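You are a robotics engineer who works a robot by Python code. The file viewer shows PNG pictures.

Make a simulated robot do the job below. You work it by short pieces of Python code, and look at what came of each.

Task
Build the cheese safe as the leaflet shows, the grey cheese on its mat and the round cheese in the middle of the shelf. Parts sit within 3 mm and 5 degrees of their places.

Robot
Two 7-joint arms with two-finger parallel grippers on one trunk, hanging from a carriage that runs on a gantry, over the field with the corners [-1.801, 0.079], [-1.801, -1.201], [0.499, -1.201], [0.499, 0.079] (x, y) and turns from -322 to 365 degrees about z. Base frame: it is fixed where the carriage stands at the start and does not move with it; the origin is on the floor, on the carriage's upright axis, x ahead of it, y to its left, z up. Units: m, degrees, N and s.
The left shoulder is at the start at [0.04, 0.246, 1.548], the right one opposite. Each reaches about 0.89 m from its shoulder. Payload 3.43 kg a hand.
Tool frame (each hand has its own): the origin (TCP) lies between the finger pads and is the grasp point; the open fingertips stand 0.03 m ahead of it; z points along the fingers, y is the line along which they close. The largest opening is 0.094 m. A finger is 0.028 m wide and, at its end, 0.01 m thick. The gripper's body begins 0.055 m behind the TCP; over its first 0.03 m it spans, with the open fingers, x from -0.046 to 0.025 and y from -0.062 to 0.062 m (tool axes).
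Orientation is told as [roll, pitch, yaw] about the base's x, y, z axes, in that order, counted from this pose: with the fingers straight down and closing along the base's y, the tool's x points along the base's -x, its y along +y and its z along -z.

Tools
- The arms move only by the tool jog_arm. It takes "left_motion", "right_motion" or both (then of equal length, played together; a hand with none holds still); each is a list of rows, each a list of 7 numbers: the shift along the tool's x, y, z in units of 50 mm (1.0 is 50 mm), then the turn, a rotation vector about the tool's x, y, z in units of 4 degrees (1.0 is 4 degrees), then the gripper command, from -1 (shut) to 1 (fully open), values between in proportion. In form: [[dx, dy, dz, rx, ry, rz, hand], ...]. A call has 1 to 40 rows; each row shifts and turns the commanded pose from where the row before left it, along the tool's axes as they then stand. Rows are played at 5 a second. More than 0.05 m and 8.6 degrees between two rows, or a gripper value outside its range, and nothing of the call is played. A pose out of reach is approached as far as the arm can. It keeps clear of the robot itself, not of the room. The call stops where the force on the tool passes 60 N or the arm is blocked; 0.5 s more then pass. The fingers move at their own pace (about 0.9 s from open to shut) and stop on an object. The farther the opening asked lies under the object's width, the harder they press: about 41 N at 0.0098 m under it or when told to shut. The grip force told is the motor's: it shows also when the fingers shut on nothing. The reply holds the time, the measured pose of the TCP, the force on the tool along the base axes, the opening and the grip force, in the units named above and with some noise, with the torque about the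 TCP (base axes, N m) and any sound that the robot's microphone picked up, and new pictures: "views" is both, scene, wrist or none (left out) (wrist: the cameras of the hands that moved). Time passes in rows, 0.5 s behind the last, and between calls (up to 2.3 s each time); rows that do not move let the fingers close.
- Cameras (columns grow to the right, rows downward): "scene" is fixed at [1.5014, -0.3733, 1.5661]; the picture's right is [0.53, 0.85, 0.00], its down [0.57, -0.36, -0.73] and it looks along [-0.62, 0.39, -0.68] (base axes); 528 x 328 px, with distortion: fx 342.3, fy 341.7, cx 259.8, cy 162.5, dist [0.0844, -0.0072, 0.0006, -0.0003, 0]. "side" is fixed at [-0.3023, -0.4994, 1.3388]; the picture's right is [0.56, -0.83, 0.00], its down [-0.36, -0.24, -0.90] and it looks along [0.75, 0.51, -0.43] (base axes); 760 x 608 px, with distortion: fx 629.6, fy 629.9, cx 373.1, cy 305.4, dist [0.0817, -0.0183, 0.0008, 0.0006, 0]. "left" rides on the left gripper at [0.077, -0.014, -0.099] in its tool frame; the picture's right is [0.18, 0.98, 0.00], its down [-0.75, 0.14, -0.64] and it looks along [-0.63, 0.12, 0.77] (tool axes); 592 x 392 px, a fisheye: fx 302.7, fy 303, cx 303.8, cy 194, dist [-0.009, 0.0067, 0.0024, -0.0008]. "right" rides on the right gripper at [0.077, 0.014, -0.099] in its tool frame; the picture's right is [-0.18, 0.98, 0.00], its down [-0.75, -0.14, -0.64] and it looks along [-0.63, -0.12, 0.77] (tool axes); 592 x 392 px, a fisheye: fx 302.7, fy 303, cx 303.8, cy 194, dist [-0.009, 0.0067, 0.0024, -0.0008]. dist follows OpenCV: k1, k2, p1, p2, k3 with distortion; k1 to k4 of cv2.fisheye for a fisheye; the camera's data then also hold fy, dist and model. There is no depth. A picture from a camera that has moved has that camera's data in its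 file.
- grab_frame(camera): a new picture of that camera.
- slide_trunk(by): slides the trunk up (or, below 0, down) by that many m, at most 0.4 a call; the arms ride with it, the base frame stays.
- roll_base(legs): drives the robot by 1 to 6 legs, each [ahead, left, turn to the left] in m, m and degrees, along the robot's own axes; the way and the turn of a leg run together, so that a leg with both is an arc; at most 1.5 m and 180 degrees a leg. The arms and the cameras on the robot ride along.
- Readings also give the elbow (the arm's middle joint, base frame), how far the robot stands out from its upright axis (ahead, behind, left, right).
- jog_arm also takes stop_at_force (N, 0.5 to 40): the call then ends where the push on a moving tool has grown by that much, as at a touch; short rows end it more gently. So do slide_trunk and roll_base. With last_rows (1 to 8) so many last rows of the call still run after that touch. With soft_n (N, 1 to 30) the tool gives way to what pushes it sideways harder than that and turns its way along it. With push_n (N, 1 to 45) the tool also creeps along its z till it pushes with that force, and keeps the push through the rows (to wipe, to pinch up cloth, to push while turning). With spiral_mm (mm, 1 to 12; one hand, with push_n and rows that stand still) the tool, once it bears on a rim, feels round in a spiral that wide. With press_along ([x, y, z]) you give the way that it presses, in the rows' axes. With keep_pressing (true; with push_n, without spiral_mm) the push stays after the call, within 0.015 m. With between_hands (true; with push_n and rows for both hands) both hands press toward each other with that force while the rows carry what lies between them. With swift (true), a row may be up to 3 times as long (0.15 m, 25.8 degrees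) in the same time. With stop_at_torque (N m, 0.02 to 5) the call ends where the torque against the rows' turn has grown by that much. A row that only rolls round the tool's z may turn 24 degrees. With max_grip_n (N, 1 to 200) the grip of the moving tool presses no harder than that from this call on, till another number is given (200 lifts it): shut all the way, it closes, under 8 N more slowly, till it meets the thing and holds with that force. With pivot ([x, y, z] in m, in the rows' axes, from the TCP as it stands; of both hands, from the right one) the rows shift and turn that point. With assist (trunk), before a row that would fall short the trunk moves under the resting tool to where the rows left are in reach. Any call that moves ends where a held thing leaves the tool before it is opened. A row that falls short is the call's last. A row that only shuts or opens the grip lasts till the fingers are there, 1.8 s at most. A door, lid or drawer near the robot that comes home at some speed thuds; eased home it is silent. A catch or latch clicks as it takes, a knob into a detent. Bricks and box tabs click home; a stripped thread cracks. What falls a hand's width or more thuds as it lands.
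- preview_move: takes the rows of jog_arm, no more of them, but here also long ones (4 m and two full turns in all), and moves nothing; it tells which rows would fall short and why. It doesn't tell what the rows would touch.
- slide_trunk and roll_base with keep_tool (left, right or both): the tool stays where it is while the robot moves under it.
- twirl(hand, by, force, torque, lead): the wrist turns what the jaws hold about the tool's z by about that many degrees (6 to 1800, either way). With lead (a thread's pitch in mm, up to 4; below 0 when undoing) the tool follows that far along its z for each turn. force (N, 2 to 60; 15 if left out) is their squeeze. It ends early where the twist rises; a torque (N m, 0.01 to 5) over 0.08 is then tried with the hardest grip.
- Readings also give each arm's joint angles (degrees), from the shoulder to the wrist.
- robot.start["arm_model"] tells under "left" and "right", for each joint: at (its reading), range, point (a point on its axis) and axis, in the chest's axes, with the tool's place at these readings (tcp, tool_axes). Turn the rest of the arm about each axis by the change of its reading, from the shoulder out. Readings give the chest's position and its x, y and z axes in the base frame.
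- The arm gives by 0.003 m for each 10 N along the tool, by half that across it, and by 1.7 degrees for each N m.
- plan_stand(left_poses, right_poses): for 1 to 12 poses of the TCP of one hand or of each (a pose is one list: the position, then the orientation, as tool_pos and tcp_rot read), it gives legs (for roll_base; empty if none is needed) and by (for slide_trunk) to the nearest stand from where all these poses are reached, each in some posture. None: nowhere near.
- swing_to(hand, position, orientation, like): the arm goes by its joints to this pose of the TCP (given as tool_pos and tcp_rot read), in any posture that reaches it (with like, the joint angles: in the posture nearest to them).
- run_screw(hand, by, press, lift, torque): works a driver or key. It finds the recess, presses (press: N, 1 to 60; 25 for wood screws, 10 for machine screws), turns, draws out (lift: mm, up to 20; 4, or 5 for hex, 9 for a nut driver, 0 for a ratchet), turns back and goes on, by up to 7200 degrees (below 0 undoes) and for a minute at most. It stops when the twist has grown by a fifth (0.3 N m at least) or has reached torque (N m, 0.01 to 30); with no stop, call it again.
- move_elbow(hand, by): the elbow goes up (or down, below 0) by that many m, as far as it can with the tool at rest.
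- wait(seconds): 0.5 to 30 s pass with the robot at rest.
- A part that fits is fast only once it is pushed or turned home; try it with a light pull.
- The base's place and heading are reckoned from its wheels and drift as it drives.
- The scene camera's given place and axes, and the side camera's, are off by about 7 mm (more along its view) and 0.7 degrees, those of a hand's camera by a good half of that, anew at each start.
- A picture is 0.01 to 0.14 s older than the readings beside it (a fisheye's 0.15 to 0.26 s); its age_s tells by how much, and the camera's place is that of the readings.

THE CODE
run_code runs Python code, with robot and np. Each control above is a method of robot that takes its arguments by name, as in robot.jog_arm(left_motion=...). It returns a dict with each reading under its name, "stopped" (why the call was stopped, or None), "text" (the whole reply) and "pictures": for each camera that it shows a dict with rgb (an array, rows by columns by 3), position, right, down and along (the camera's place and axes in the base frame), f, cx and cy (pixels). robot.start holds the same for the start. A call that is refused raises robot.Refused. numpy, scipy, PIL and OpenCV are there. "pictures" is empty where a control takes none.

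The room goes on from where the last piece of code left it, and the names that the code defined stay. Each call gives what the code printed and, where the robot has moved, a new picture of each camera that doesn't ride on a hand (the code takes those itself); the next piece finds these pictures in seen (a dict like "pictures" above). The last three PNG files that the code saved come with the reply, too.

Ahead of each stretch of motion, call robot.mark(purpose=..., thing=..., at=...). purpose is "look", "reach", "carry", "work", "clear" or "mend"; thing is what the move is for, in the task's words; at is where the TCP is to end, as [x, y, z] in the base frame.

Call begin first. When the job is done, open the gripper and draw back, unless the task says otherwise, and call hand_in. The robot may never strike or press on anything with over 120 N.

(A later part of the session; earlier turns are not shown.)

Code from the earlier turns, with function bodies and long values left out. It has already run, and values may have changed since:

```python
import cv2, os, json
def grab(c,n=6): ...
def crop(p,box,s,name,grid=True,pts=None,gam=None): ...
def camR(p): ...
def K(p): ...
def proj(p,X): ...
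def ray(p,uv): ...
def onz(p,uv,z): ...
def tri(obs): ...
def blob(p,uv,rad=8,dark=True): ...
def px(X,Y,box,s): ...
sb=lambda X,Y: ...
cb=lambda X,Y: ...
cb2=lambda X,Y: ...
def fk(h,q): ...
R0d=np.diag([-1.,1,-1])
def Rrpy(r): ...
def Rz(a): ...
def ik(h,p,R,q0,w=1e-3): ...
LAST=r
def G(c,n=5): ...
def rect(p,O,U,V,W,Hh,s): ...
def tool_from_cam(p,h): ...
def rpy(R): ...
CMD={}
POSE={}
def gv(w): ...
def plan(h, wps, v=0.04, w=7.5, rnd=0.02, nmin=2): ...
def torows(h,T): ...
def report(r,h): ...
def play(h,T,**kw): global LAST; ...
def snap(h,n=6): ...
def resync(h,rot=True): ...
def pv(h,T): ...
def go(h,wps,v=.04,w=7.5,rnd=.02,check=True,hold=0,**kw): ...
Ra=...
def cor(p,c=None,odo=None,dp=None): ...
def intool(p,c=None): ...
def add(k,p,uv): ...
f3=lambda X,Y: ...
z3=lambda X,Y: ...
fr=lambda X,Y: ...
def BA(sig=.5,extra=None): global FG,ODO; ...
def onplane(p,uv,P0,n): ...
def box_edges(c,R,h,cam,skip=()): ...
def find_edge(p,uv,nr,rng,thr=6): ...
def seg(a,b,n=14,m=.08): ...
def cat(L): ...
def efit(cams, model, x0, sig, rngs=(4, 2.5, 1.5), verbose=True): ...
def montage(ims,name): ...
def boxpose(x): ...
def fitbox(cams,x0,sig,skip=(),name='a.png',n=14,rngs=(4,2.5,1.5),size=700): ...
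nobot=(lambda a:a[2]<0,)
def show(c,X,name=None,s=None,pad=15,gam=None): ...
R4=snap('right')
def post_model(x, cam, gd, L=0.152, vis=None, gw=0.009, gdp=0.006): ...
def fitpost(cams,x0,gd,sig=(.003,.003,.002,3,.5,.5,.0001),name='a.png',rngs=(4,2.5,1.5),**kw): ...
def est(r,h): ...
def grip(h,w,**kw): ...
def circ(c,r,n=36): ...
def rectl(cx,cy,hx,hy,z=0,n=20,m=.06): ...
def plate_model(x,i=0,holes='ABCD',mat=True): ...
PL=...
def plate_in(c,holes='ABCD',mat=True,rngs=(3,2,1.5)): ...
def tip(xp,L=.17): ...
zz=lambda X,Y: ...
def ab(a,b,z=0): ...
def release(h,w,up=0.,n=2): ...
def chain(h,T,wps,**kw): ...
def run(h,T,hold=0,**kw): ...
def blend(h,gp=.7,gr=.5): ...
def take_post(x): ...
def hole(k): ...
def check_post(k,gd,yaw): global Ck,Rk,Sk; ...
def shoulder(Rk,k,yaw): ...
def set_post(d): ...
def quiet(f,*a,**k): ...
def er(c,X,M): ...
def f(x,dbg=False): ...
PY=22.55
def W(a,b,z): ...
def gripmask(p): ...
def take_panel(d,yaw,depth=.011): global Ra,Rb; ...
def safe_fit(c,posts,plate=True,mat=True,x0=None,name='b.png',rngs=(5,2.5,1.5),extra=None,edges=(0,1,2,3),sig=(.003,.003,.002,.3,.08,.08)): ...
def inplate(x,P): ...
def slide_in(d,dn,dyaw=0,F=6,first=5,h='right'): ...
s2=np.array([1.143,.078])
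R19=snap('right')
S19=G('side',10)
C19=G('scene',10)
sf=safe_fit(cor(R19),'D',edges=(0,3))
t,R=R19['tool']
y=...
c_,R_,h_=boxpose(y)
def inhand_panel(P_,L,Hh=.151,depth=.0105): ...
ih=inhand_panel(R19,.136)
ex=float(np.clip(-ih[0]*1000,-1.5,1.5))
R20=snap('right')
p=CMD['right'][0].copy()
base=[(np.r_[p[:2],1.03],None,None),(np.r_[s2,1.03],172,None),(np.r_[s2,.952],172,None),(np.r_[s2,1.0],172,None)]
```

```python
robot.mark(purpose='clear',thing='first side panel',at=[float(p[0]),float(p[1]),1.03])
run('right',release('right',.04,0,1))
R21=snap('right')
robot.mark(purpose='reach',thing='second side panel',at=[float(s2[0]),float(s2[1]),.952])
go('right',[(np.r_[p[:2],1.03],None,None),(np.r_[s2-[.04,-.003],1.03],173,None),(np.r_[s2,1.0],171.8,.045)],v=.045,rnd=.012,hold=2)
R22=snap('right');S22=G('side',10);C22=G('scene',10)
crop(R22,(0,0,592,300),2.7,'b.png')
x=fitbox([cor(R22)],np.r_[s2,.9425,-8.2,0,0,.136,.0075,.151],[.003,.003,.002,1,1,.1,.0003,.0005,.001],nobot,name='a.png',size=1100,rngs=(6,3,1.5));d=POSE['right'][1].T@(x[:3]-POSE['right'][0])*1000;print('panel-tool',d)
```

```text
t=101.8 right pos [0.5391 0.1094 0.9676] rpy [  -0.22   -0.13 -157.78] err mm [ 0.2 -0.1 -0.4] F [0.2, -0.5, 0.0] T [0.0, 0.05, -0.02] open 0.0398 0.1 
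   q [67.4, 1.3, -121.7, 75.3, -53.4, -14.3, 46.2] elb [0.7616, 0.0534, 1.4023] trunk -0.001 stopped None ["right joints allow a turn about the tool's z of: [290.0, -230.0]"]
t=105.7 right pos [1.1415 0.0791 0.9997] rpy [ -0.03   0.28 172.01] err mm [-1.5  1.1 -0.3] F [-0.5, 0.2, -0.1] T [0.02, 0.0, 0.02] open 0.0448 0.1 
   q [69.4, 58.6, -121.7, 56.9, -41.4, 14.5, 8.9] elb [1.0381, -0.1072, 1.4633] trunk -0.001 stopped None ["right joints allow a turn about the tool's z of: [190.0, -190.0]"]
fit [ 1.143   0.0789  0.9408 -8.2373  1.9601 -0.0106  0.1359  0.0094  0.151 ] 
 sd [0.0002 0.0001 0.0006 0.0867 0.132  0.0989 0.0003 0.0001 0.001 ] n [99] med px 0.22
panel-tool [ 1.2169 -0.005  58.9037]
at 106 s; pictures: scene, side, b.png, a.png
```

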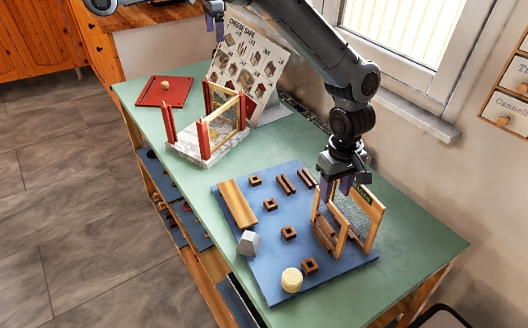

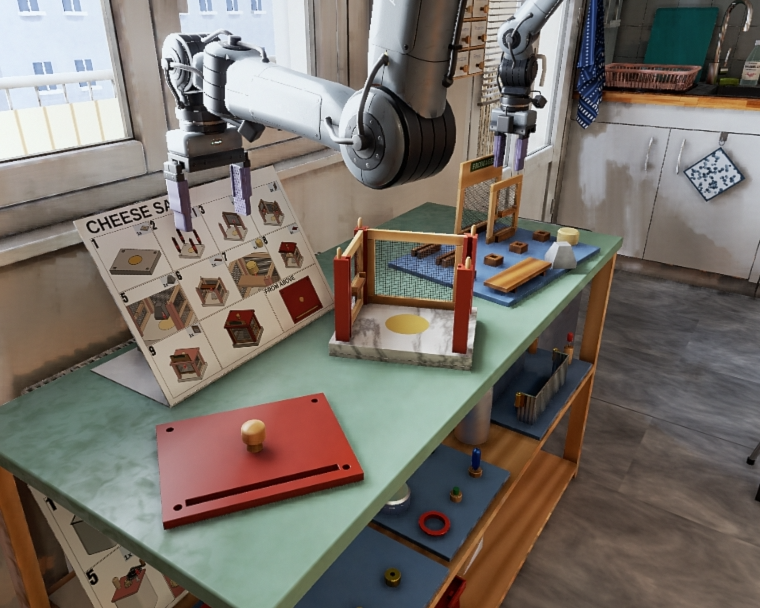

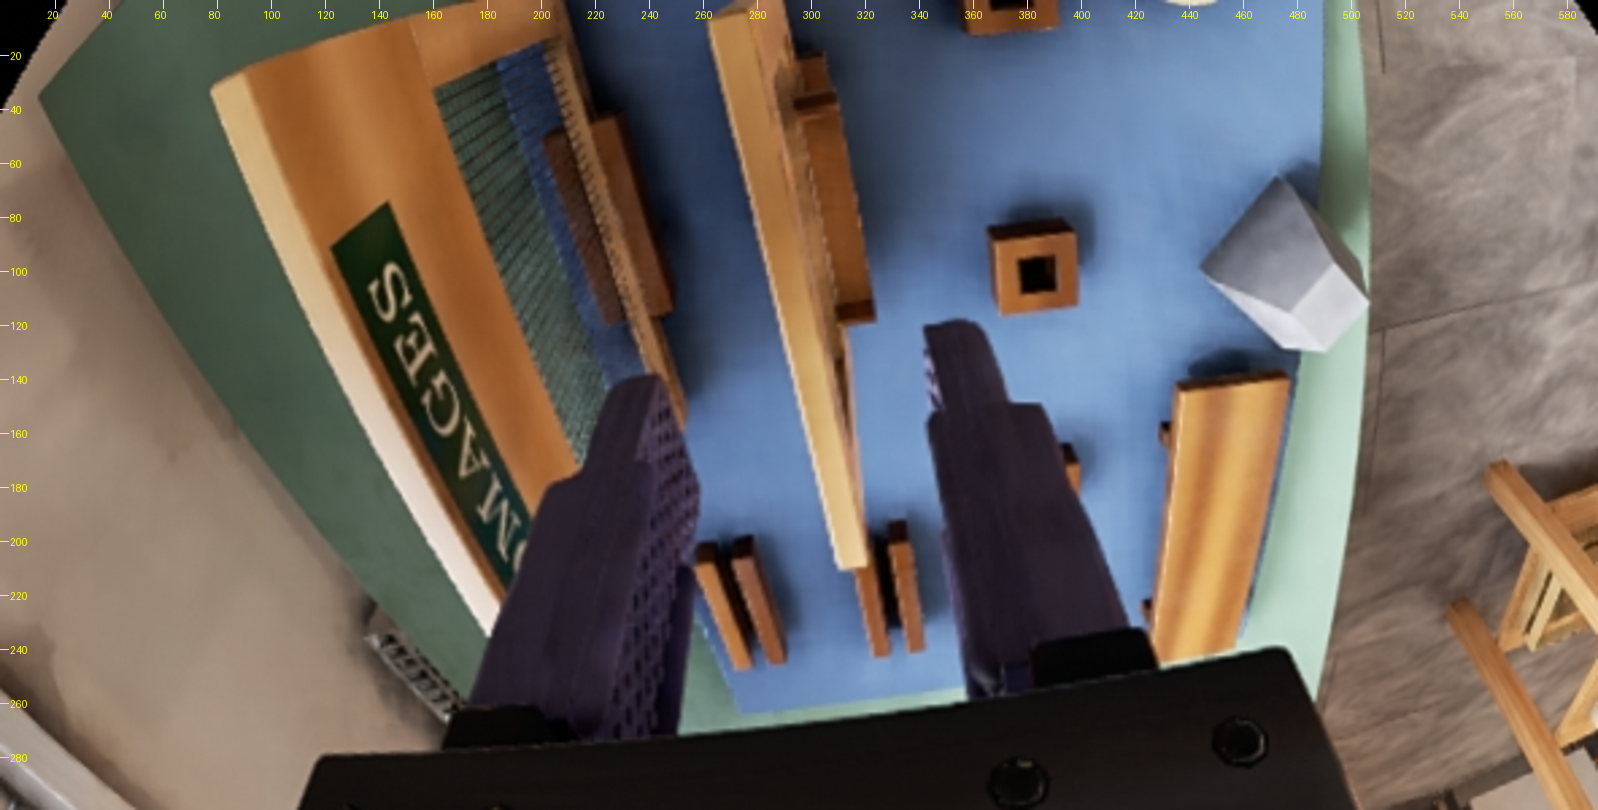

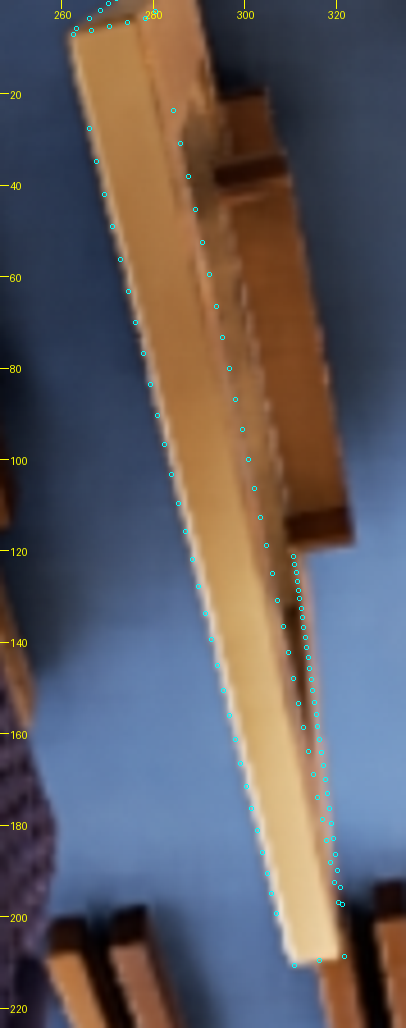

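```python
take_panel([1.2,-.9,58.7],171.85,depth=.0105)
R23,R24=Ra,Rb
assert .005<LAST['right_opening']<.009
robot.mark(purpose='carry',thing='second side panel',at=[*map(float,W(0,-.1,.967))])
blend('right',.5,.3)
p=CMD['right'][0].copy()
T=plan('right',[(np.r_[p[:2],1.0],None,None),([1.05,.035,1.035],190,None),([.92,-.005,1.10],265,None),([.79,-.04,1.158],340,None),(W(0,-.1,1.158),PY,None),(W(0,-.1,1.128),PY,None)],v=.036,w=8.3,rnd=.012);print(len(T))
run('right',T,hold=2)
R25=snap('right');S25=G('side',10);C25=G('scene',10)
sf=safe_fit(cor(R25),'B',edges=())  if False else safe_fit(cor(R25),'B',plate=False)
t,R=R25['tool']
print('hand: panel bottom ends in plate frame',inplate(sf,[t+R@[sx*.068,0,.1615] for sx in(1,0,-1)]))
y=fitbox([cor(S25),cor(C25)],[*(t-[0,0,.0105]+PL[:3]-sf[:3]),PY,0,0,.136,.0075,.151],[.002,.002,.002,.5,.3,.3,.0005,.0003,.001],(),name='a.png',rngs=(2,1.2))
c_,R_,h_=boxpose(y);print('fixed',inplate(PL,[c_+R_@(h_*[sx,0,-1]) for sx in(-1,0,1)]))
montage([crop(P_,(235,0,325,70),7,'/tmp/t.bmp') for P_ in(R19,R25)],'c.png')
```

```text
t=107.5 right pos [1.1433 0.0805 0.9528] rpy [  0.14  -0.02 171.95] err mm [-0.3  1.   1.3] F [0.2, 0.6, 0.1] T [0.0, -0.01, 0.01] open 0.039 0.0 
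   q [60.7, 50.7, -121.0, 43.5, -36.3, 20.4, 9.4] elb [1.011, -0.089, 1.4195] trunk -0.001 stopped None ["right joints allow a turn about the tool's z of: [360.0, -200.0]"]
t=108.3 right pos [1.1436 0.0802 0.9529] rpy [  0.21   0.01 171.92] err mm [0.1 0.7 1.4] F [0.3, 0.3, 0.9] T [-0.01, 0.03, 0.02] open 0.0066 41.4 
   q [60.7, 50.7, -121.0, 43.4, -36.4, 20.4, 9.4] elb [1.011, -0.089, 1.4195] trunk -0.001 stopped None ["right joints allow a turn about the tool's z of: [360.0, -200.0]"]
31
t=115.0 right pos [ 0.6155 -0.0737  1.1293] rpy [-0.    0.18 22.52] err mm [-0.3  0.6  1.3] F [-0.3, -0.4, -1.0] T [-0.02, -0.02, -0.03] open 0.0066 40.5 
   q [83.1, 15.3, -122.4, 134.5, -68.7, -28.3, -94.1] elb [0.8512, 0.0661, 1.4899] trunk -0.001 stopped None ["right joints allow a turn about the tool's z of: [260.0, -80.0]"]
fit [ 0.5782  0.0174  0.8069 22.6053 -0.0279 -0.0425] 
 sd [0.0002 0.0003 0.0004 0.1261 0.0795 0.0731] n [160] med px 0.26
hand: panel bottom ends in plate frame [[-68.9598 -98.4791 161.1163]
 [ -0.9603 -98.5857 160.865 ]
 [ 67.0391 -98.6924 160.6136]]
fit [ 0.6167 -0.073   1.1169 22.5723 -0.0054 -0.1463  0.136   0.008   0.1495] 
 sd [0.0005 0.0003 0.0006 0.1513 0.1599 0.2437 0.0004 0.0003 0.0008] n [96, 72] med px 0.28
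fixed [[-67.4943 -98.1373 164.0066]
 [  0.4975 -98.0733 164.1644]
 [ 68.4892 -98.0093 164.3223]]
at 115 s; pictures: scene, side, b.png, a.png, c.png
```

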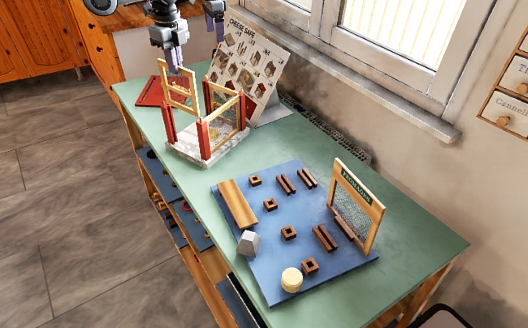

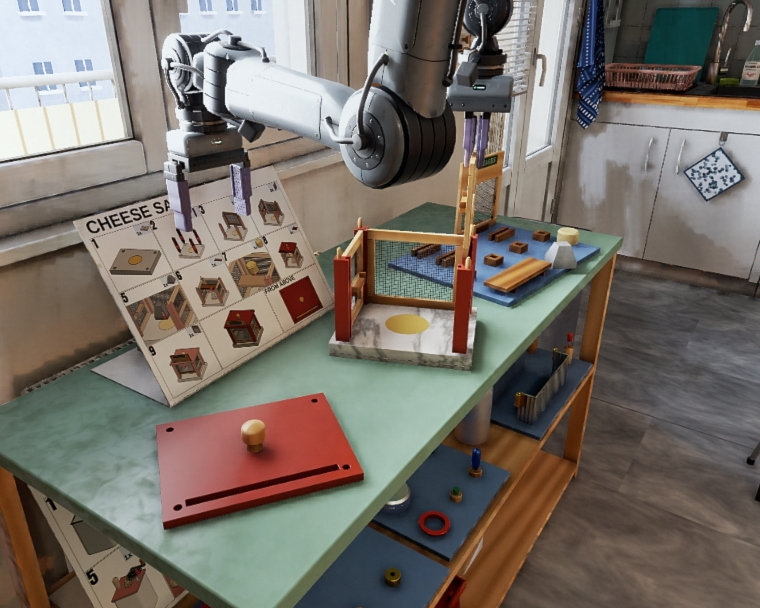

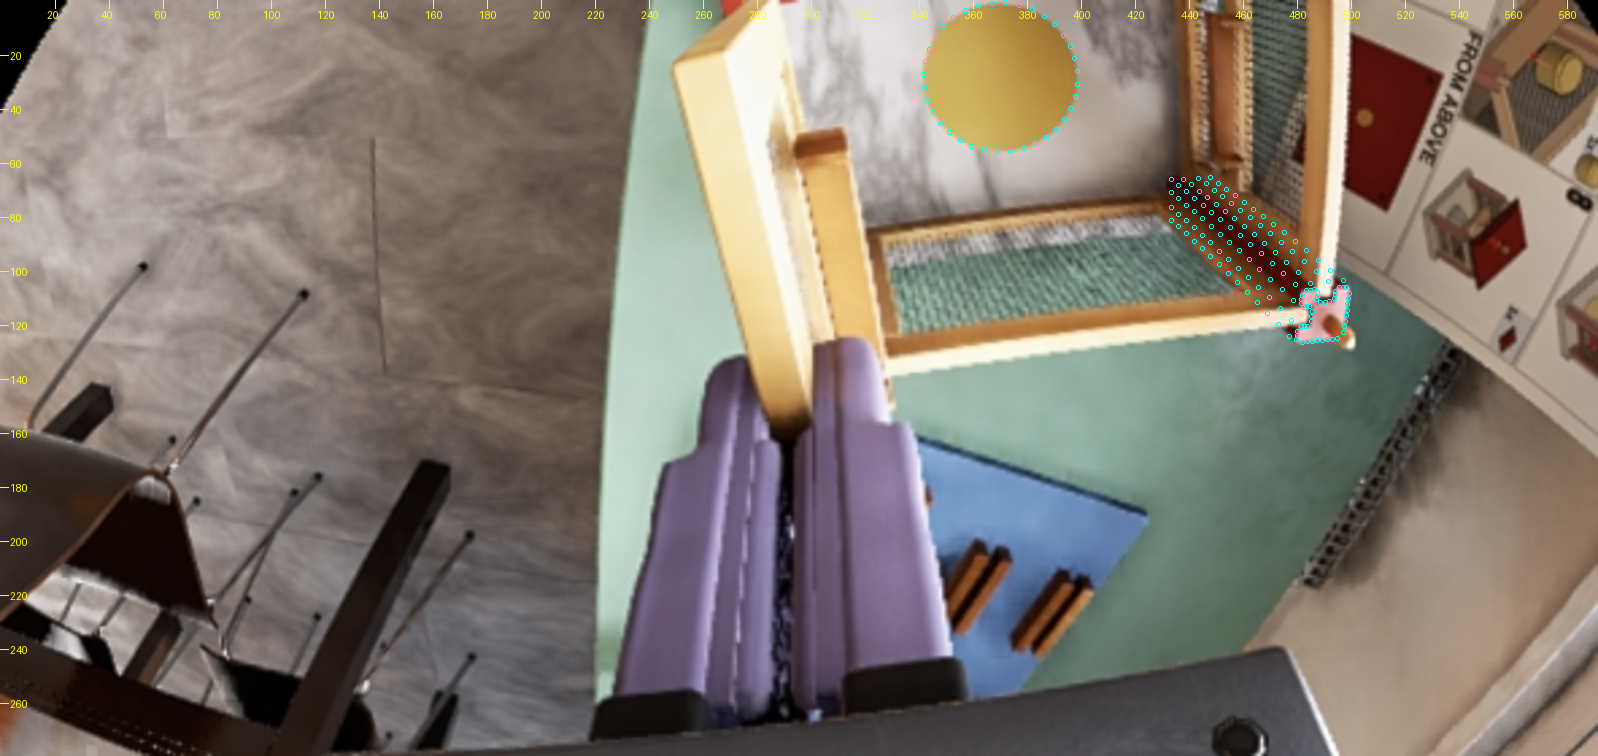

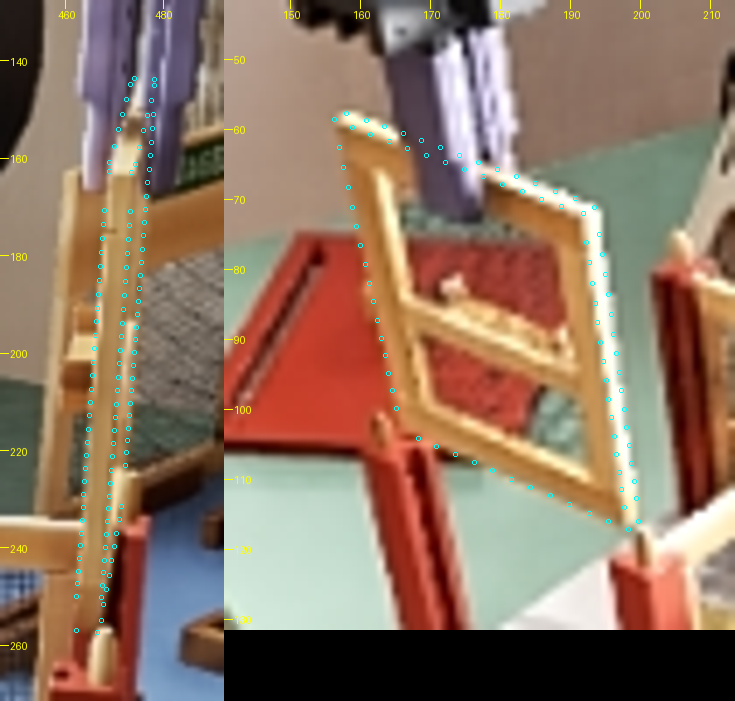

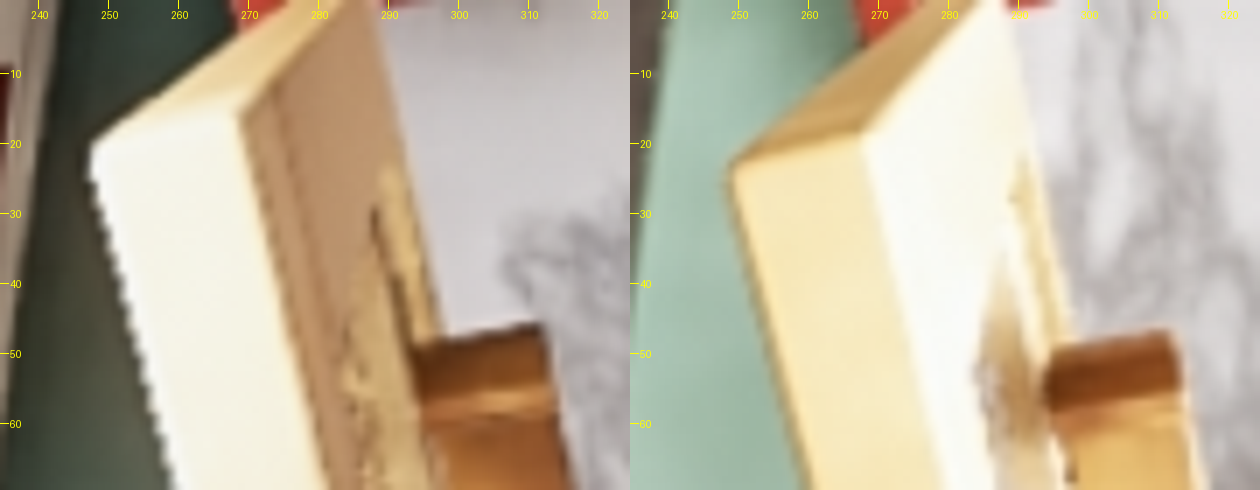

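```python
blend('right',.5,.3)
r=slide_in([.3,1.8],162,dyaw=0)
R26=snap('right');S26=G('side',10);C26=G('scene',10);crop(R26,(0,0,592,300),2.7,'b.png')
# grey cheese model from pictures already taken
def pyr(x,cam,vis=None):
    # x: cx,cy,z0,yaw,base,top,skirt,height
    R=Rz(x[3]);sq=np.array([[-1,-1],[1,-1],[1,1],[-1,1]])
    lv=[np.c_[sq*x[4]/2,np.zeros(4)],np.c_[sq*x[4]/2,np.full(4,x[6])],np.c_[sq*x[5]/2,np.full(4,x[7])]]
    if vis is None:
        cl=R.T@(cam-np.array(x[:3]));fv={}
        for l in(0,1):
            for i in range(4):
                n=np.cross(lv[l][(i+1)%4]-lv[l][i],lv[l+1][i]-lv[l][i]);fv[l,i]=n@(cl-lv[l][i])>0
        vis=[((2,i),(2,(i+1)%4)) for i in range(4)]
        for i in range(4):
            if fv[1,i] or fv[1,(i-1)%4]: vis.append(((1,i),(2,i)))
            if fv[0,i] or fv[0,(i-1)%4]: vis.append(((0,i),(1,i)))
            if fv[0,i]: vis.append(((0,i),(0,(i+1)%4)))
            elif fv[1,i]: vis.append(((1,i),(1,(i+1)%4)))
        return vis
    X,T=cat([seg(lv[a[0]][a[1]],lv[b[0]][b[1]],3 if (a[0],b[0])==(0,1) else 8,.15) for a,b in vis]);return np.array(x[:3])+X@R.T,T@R.T
def fitpyr(cams,x0,sig,name='a.png',rngs=(5,3,1.5),s=5):
    vs=[pyr(x0,c['position']) for c in cams];m=lambda x,i:pyr(x,None,vs[i]);x=efit(cams,m,x0,sig,rngs)
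    if name: montage([show(c,m(x,i)[0],s=s,pad=8) for i,c in enumerate(cams)],name)
    return x
GC=fitpyr([cor(R22),cor(R4),cor(S22),cor(C22)],[1.053,-.102,.788,41,.054,.028,.01,.051],[.004,.004,.001,4,.004,.003,.004,.003])
```

```text
t=122.9 right pos [ 0.6158 -0.076   0.9676] rpy [ 0.1   0.14 22.45] err mm [-0.3 -0.1  4.9] F [-0.8, 0.9, -1.5] T [-0.03, -0.01, 0.0] open 0.0066 41.4 
   q [60.8, 18.8, -127.2, 108.1, -51.3, -39.9, -125.3] elb [0.8613, 0.0109, 1.3739] trunk -0.001 stopped stopped in row 30 (right hand): the force on the tool changed by as much as was asked; the commanded pose now lies on the row's line, as far along as the tool got ["right joints allow a turn about the tool's z of: [360.0, -60.0]", "stopped in row 30 (right hand): the force on the tool changed by as much as was asked; the commanded pose now lies on the row's line, as far along as the tool got"]
down 161.70957360940474 of 162
fit [ 1.0505 -0.1033  0.79   39.3051  0.0543  0.0279  0.0132  0.0501] 
 sd [0.0001 0.0001 0.0004 0.228  0.0004 0.0002 0.0011 0.0004] n [94, 73, 81, 97] med px 0.38
at 123 s; pictures: scene, side, b.png, a.png
```

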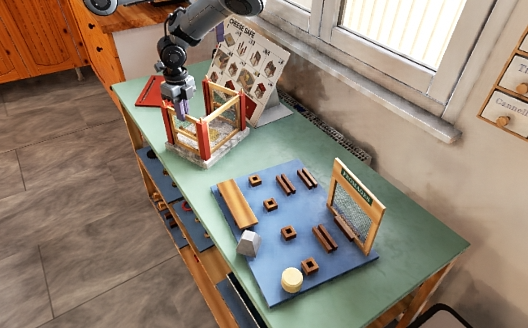

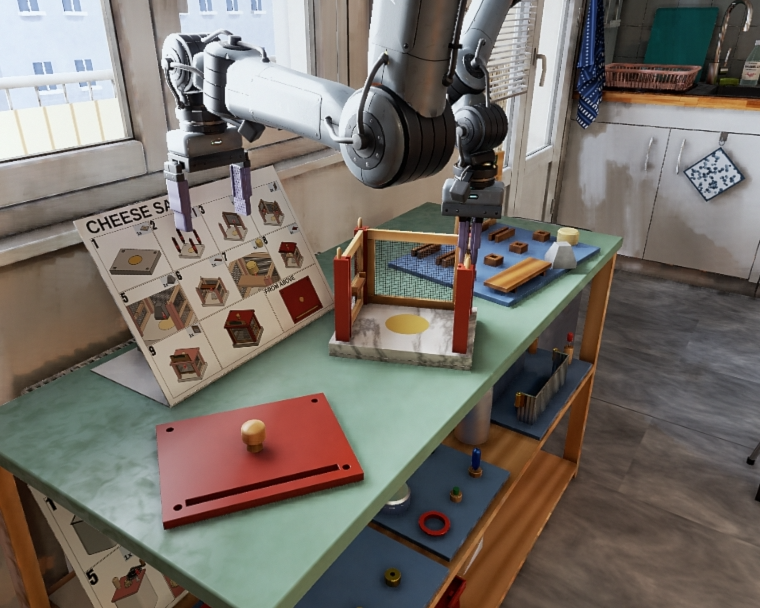

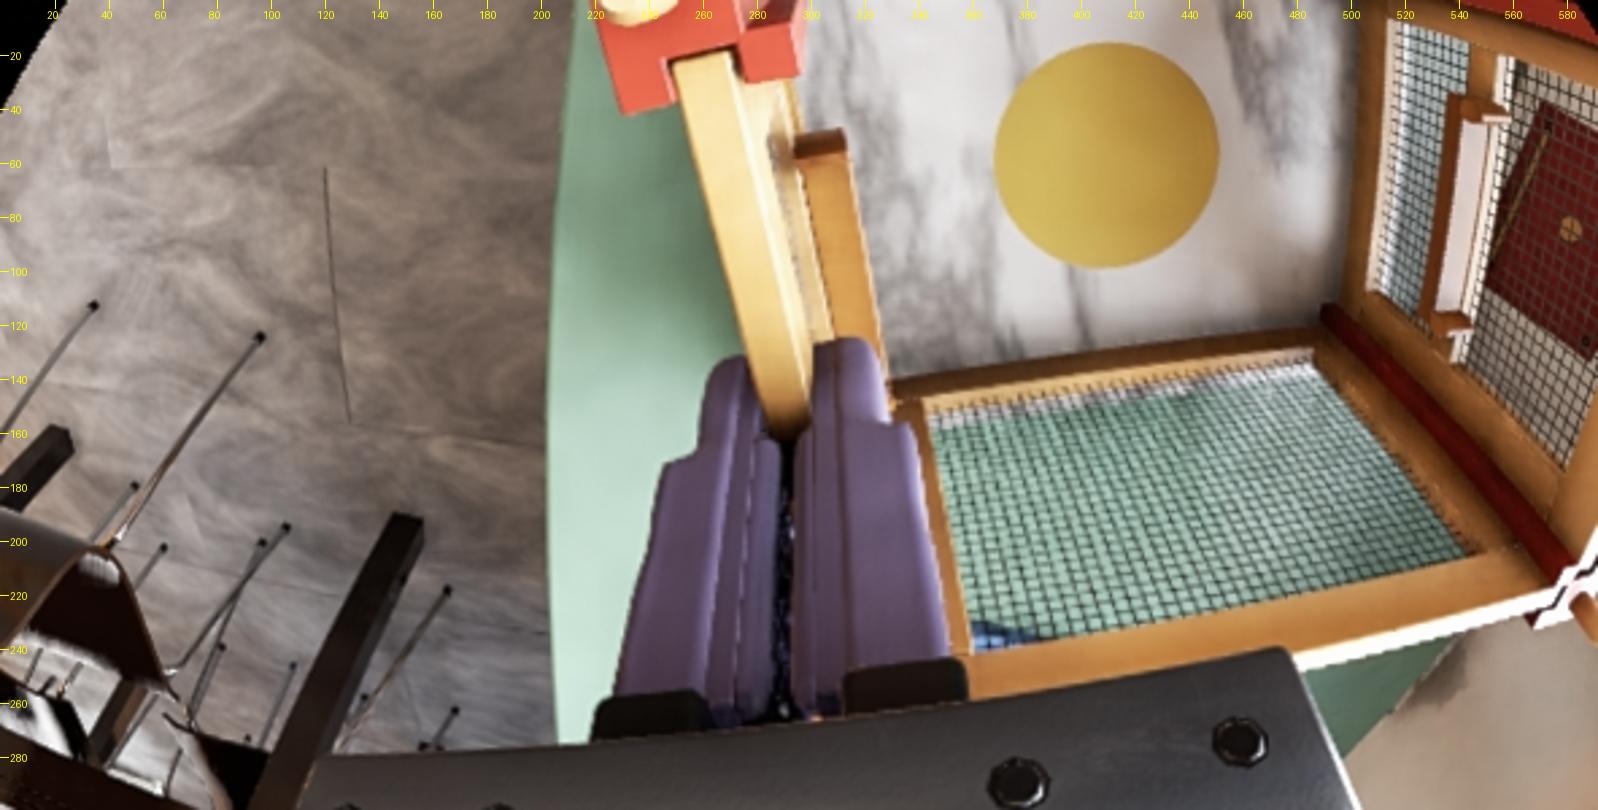

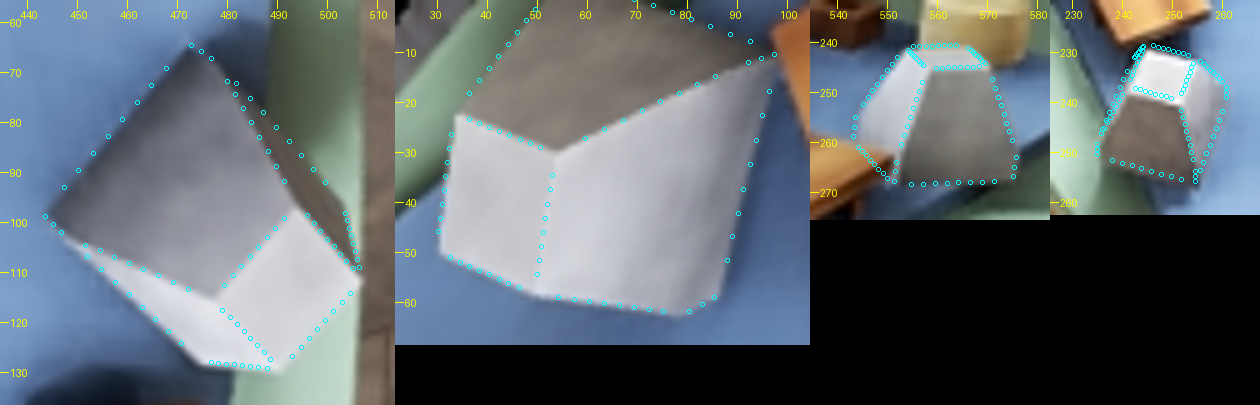

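```python
blend('right',1,.4)
p=CMD['right'][0].copy();g=GC[:2]
wps=[(np.r_[p[:2],1.025],None,None),([.76,-.085,1.025],0,None),(np.r_[g,.90],309.3,None),(np.r_[g,.822],None,None),(np.r_[g,.88],None,None),([.75,-.02,1.025],370,None),(W(0,0,1.025),PY,None),(W(0,0,.838),None,None),(W(0,0,1.025),None,None)]
T=plan('right',wps,v=.05,w=12,rnd=0);t=pv('right',T);print(len(T),t)
assert t.startswith('every')
robot.mark(purpose='clear',thing='second side panel',at=[float(p[0]),float(p[1]),1.025])
run('right',release('right',.04,0,1))
robot.mark(purpose='reach',thing='grey cheese',at=[float(g[0]),float(g[1]),.822])
go('right',[(np.r_[p[:2],1.028],None,None),([.76,-.085,1.025],0,.05),(np.r_[g-[.015,0],.915],311,.074),(np.r_[g,.885],309.3,.074)],v=.045,rnd=.012,hold=2)
R27=snap('right');crop(R27,(0,0,592,300),2.7,'b.png')
x=fitpyr([cor(R27)],GC,[.004,.004,.0007,3,.001,.001,.002,.001]);print('cheese-tool',(x[:3]-POSE['right'][0])*1000)
```

```text
33 every row is in reach
t=123.7 right pos [ 0.6157 -0.0754  0.9684] rpy [ 0.12  0.13 22.43] err mm [-0.1  0.6  0.9] F [-0.1, -0.8, -0.2] T [0.0, -0.02, 0.01] open 0.0401 0.0 
   q [60.9, 18.8, -127.1, 108.2, -51.5, -39.9, -125.2] elb [0.8608, 0.0126, 1.3729] trunk -0.001 stopped None ["right joints allow a turn about the tool's z of: [360.0, -60.0]"]
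t=127.0 right pos [ 1.0501 -0.1018  0.8864] rpy [ -0.31   0.16 -50.66] err mm [-0.5  1.5  1.4] F [-1.6, 0.1, -0.1] T [-0.01, 0.02, -0.02] open 0.0726 0.0 
   q [47.7, 65.8, -122.9, 77.1, -16.7, -3.3, -122.1] elb [1.0524, -0.186, 1.4284] trunk -0.001 stopped None ["right joints allow a turn about the tool's z of: [360.0, -60.0]"]
fit [ 1.0508 -0.1031  0.7902 39.361   0.0546  0.0282  0.014   0.0505] 
 sd [0.0002 0.0003 0.0007 0.2064 0.0004 0.0002 0.0008 0.0005] n [94] med px 0.23
cheese-tool [  0.7128  -1.2674 -96.2238]
at 127 s; pictures: scene, side, b.png, a.png
```

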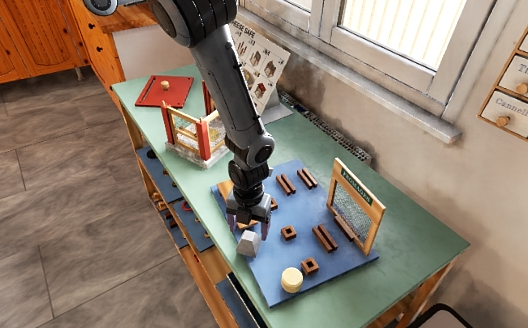

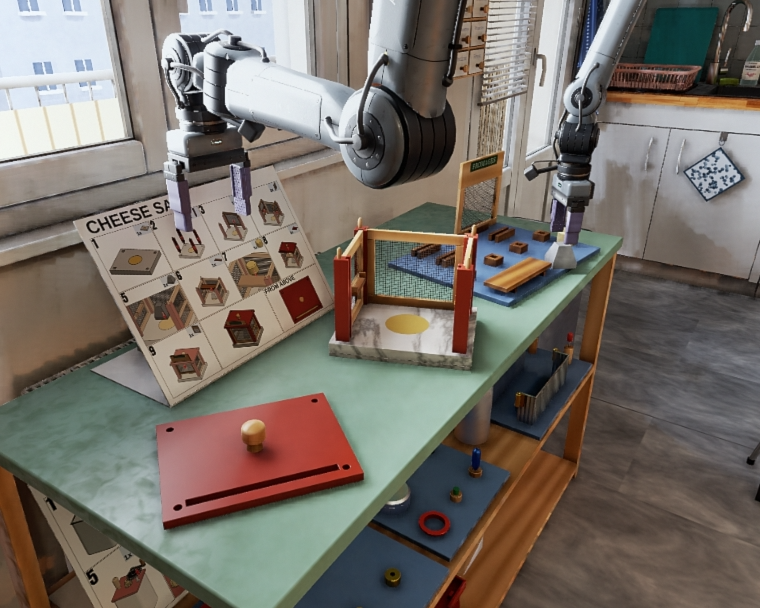

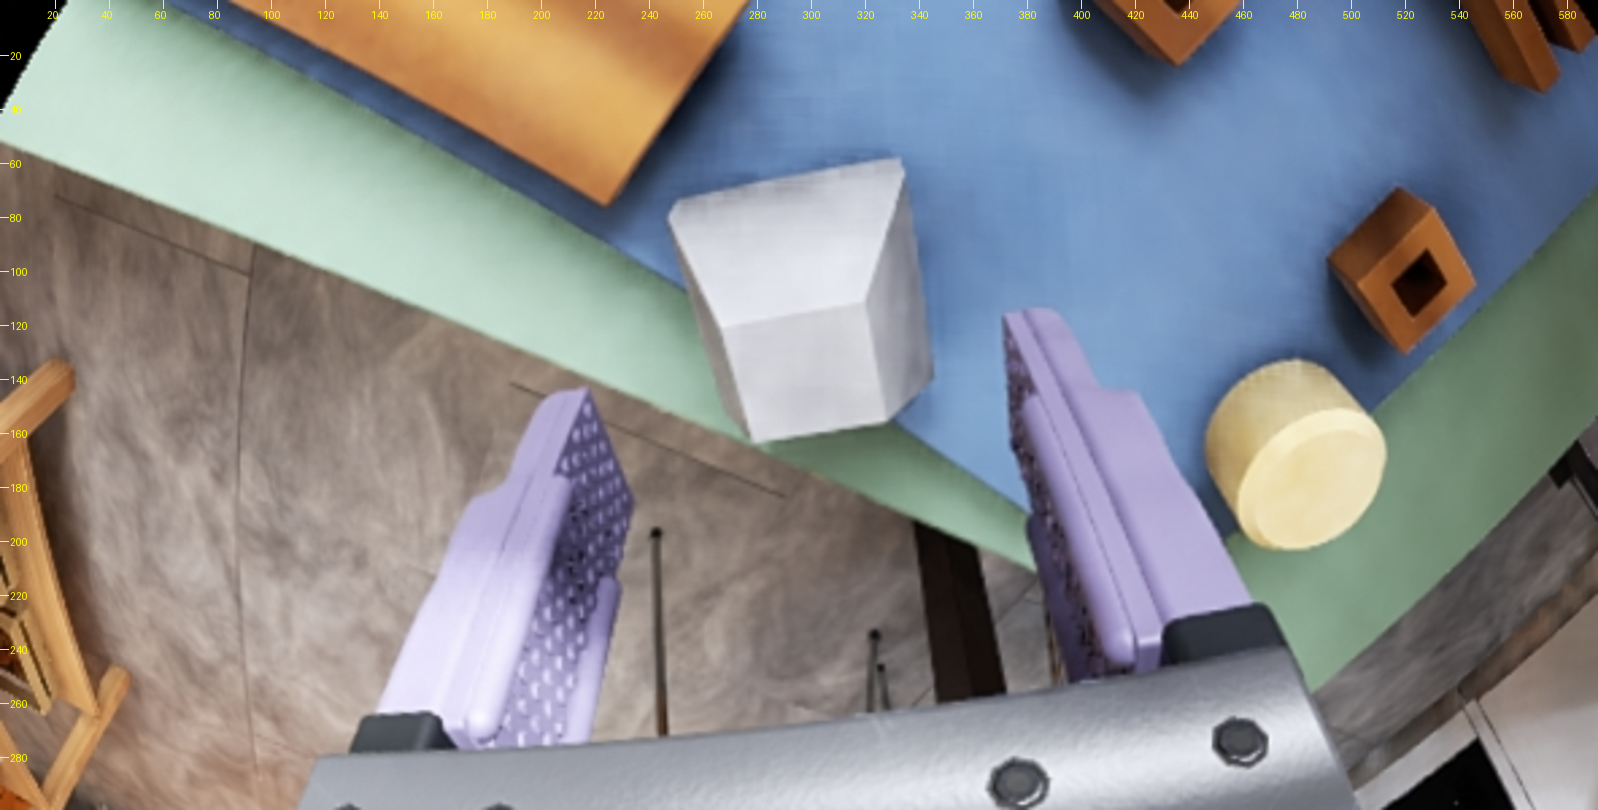

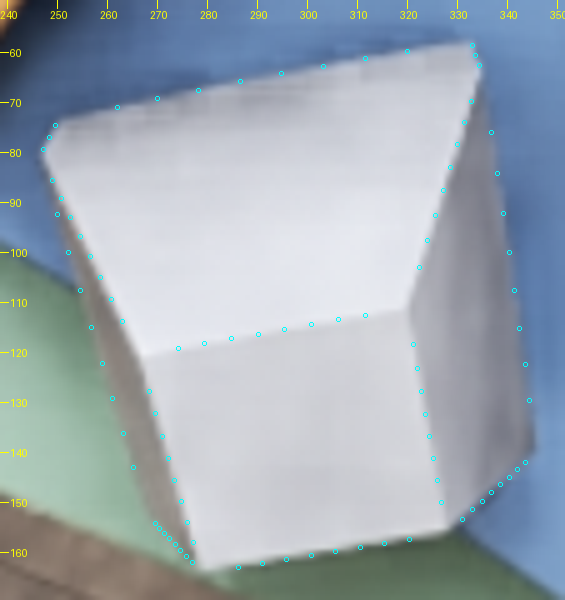

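```python
blend('right')
tgt=CMD['right'][0]+(x[:3]+[0,0,.0333]-POSE['right'][0])
go('right',[(tgt,309.35,.07)],v=.02,hold=1)
grip('right',0,max_grip_n=15)
R28=snap('right')
assert .05<LAST['right_opening']<.058
robot.mark(purpose='carry',thing='grey cheese',at=[*map(float,W(0,0,.838))])
blend('right',.5,.3)
p=CMD['right'][0].copy()
go('right',[(np.r_[p[:2],.885],None,None),([.78,-.025,1.03],368,None),(W(0,0,1.03),PY,None),(W(0,0,.93),PY,None)],v=.035,rnd=.012,hold=2)
R29=snap('right');S29=G('side');C29=G('scene')
def ledge_edges(): return []
def top_edges(z=.151):
    return [seg([.075+s*.0038,-.085,z],[.075+s*.0038,.085,z],20) for s in(-1,1)]+[seg([-.06,k*.1+s*.0038,z],[.06,k*.1+s*.0038,z],14) for s in(-1,1) for k in(-1,1)]
def floor_edges():
    return [seg([.0712,-.085,0],[.0712,.085,0],20)]+[seg([-.06,k*.0962,0],[.06,k*.0962,0],14) for k in(-1,1)]
crop(R29,(0,0,592,300),2.7,'b.png')
xg=fitpyr([cor(R29)],np.r_[R29['tool'][0]-[0,0,.0333],PY,x[4:]],[.002,.002,.001,1,.0002,.0002,.0002,.0002]);print('cheese-tool',(xg[:3]-POSE['right'][0])@Rz(PY)*1000)
```

```text
t=128.5 right pos [ 1.0522 -0.1033  0.8236] rpy [  0.01  -0.15 -50.63] err mm [1.3 0.2 0.6] F [0.4, -0.4, 0.8] T [0.04, -0.02, 0.02] open 0.07 0.0 
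   q [38.4, 54.6, -121.7, 60.2, -11.2, 2.1, -119.0] elb [1.0167, -0.1674, 1.3683] trunk -0.001 stopped None ["right joints allow a turn about the tool's z of: [360.0, -70.0]"]
t=130.3 right pos [ 1.0524 -0.1032  0.8237] rpy [  0.03  -0.08 -50.64] err mm [1.4 0.4 0.6] F [0.7, 0.0, -0.3] T [0.0, 0.03, 0.0] open 0.0535 12.7 
   q [38.4, 54.6, -121.7, 60.2, -11.1, 2.1, -119.0] elb [1.0167, -0.1674, 1.3683] trunk -0.001 stopped None ["right joints allow a turn about the tool's z of: [360.0, -70.0]"]
t=135.2 right pos [0.578  0.017  0.9275] rpy [-0.04 -0.17 22.42] err mm [ 0.5 -1.  -2.5] F [0.8, 0.8, -0.8] T [-0.02, -0.01, 0.0] open 0.0535 12.2 
   q [55.8, 12.6, -116.9, 86.0, -52.8, -31.0, -138.6] elb [0.8248, 0.009, 1.3486] trunk -0.001 stopped None ["right joints allow a turn about the tool's z of: [360.0, -50.0]"]
fit [ 0.578   0.0168  0.8951 22.2908  0.0545  0.0285  0.0139  0.0505] 
 sd [0.0003 0.0001 0.0004 0.2069 0.0002 0.0001 0.0002 0.0002] n [68] med px 0.36
cheese-tool [ -0.1192  -0.1798 -32.3742]
at 135 s; pictures: scene, side, b.png, a.png
```

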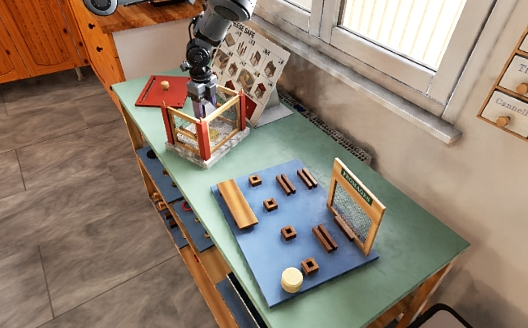

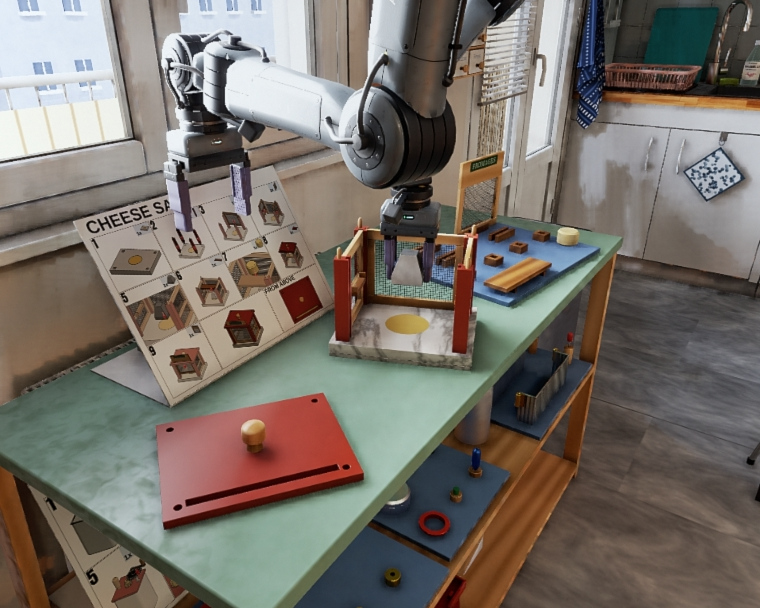

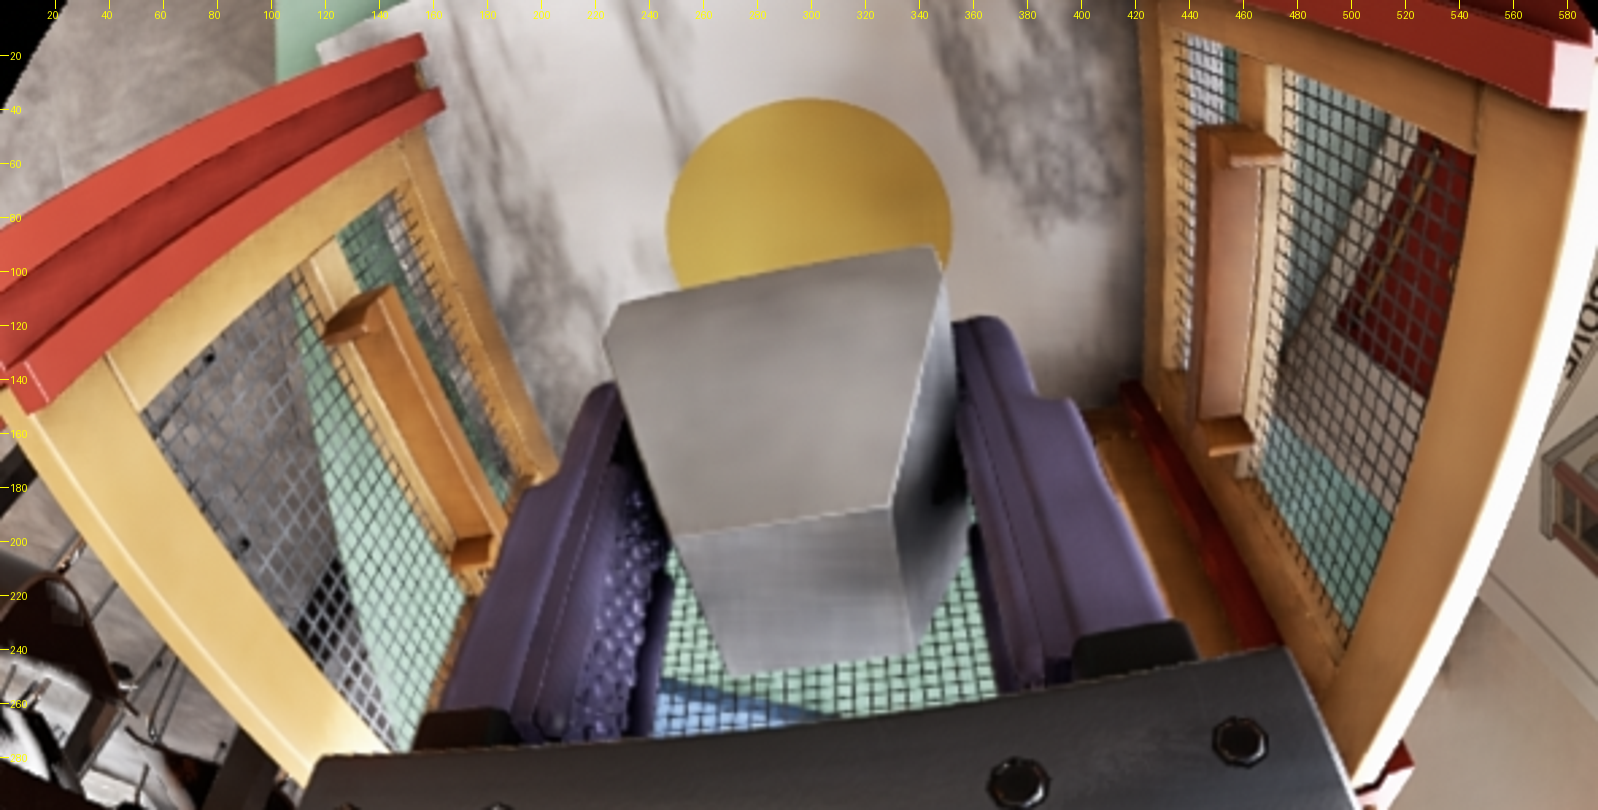

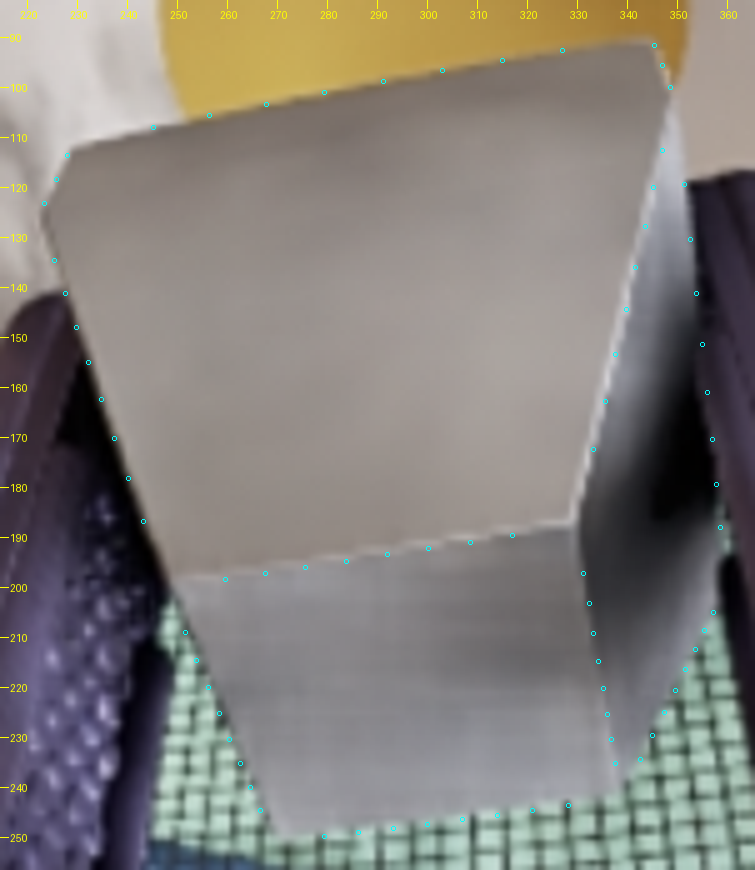

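```python
c=cor(R29);c['mask']=gripmask(c);m_=c['mask'].astype(np.uint8);cv2.fillPoly(m_,[np.array([[222,106],[349,85],[365,250],[240,260]])],1);c['mask']=m_>0
sf=safe_fit(c,'AD',plate=False,name=None)
d=inplate(sf,xg[:3]);print(d)
assert np.abs(d[:2]).max()<4
blend('right',.5,.3)
p=CMD['right'][0].copy()
go('right',[(p+ab(-d[0],-d[1],-d[2]+14),PY,None)],v=.018)
p=CMD['right'][0].copy()
r=go('right',[(p+[0,0,-.018],None,None)],v=.003,stop_at_force=3)
R30=snap('right');S30=G('side');crop(R30,(0,0,592,300),2.7,'b.png')
```

```text
fit [ 0.5777  0.0178  0.8068 22.4636 -0.0085 -0.1756] 
 sd [0.0001 0.0001 0.0002 0.0404 0.0768 0.0627] n [105] med px 0.33
[ 0.1479 -1.1717 88.346 ]
t=137.0 right pos [0.5772 0.0179 0.8545] rpy [-0.09 -0.19 22.41] err mm [-0.  -0.6  0.1] F [0.3, -0.6, -1.2] T [0.02, -0.02, -0.01] open 0.0535 12.3 
   q [49.2, 7.1, -121.1, 69.1, -42.7, -26.3, -147.5] elb [0.7908, -0.0113, 1.3124] trunk -0.001 stopped None ["right joints allow a turn about the tool's z of: [340.0, -40.0]"]
t=139.2 right pos [0.5779 0.0185 0.8381] rpy [-0.09 -0.17 22.44] err mm [0.7 0.  1.7] F [0.5, -0.4, -1.4] T [0.01, 0.01, 0.0] open 0.0535 12.7 
   q [47.6, 5.6, -122.0, 64.8, -40.8, -24.7, -149.2] elb [0.7831, -0.0125, 1.308] trunk -0.001 stopped stopped in row 8 (right hand): the force on the tool changed by as much as was asked; the commanded pose now lies on the row's line, as far along as the tool got ["right joints allow a turn about the tool's z of: [330.0, -40.0]", "stopped in row 8 (right hand): the force on the tool changed by as much as was asked; the commanded pose now lies on the row's line, as far along as the tool got"]
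at 139 s; pictures: scene, side, b.png
```

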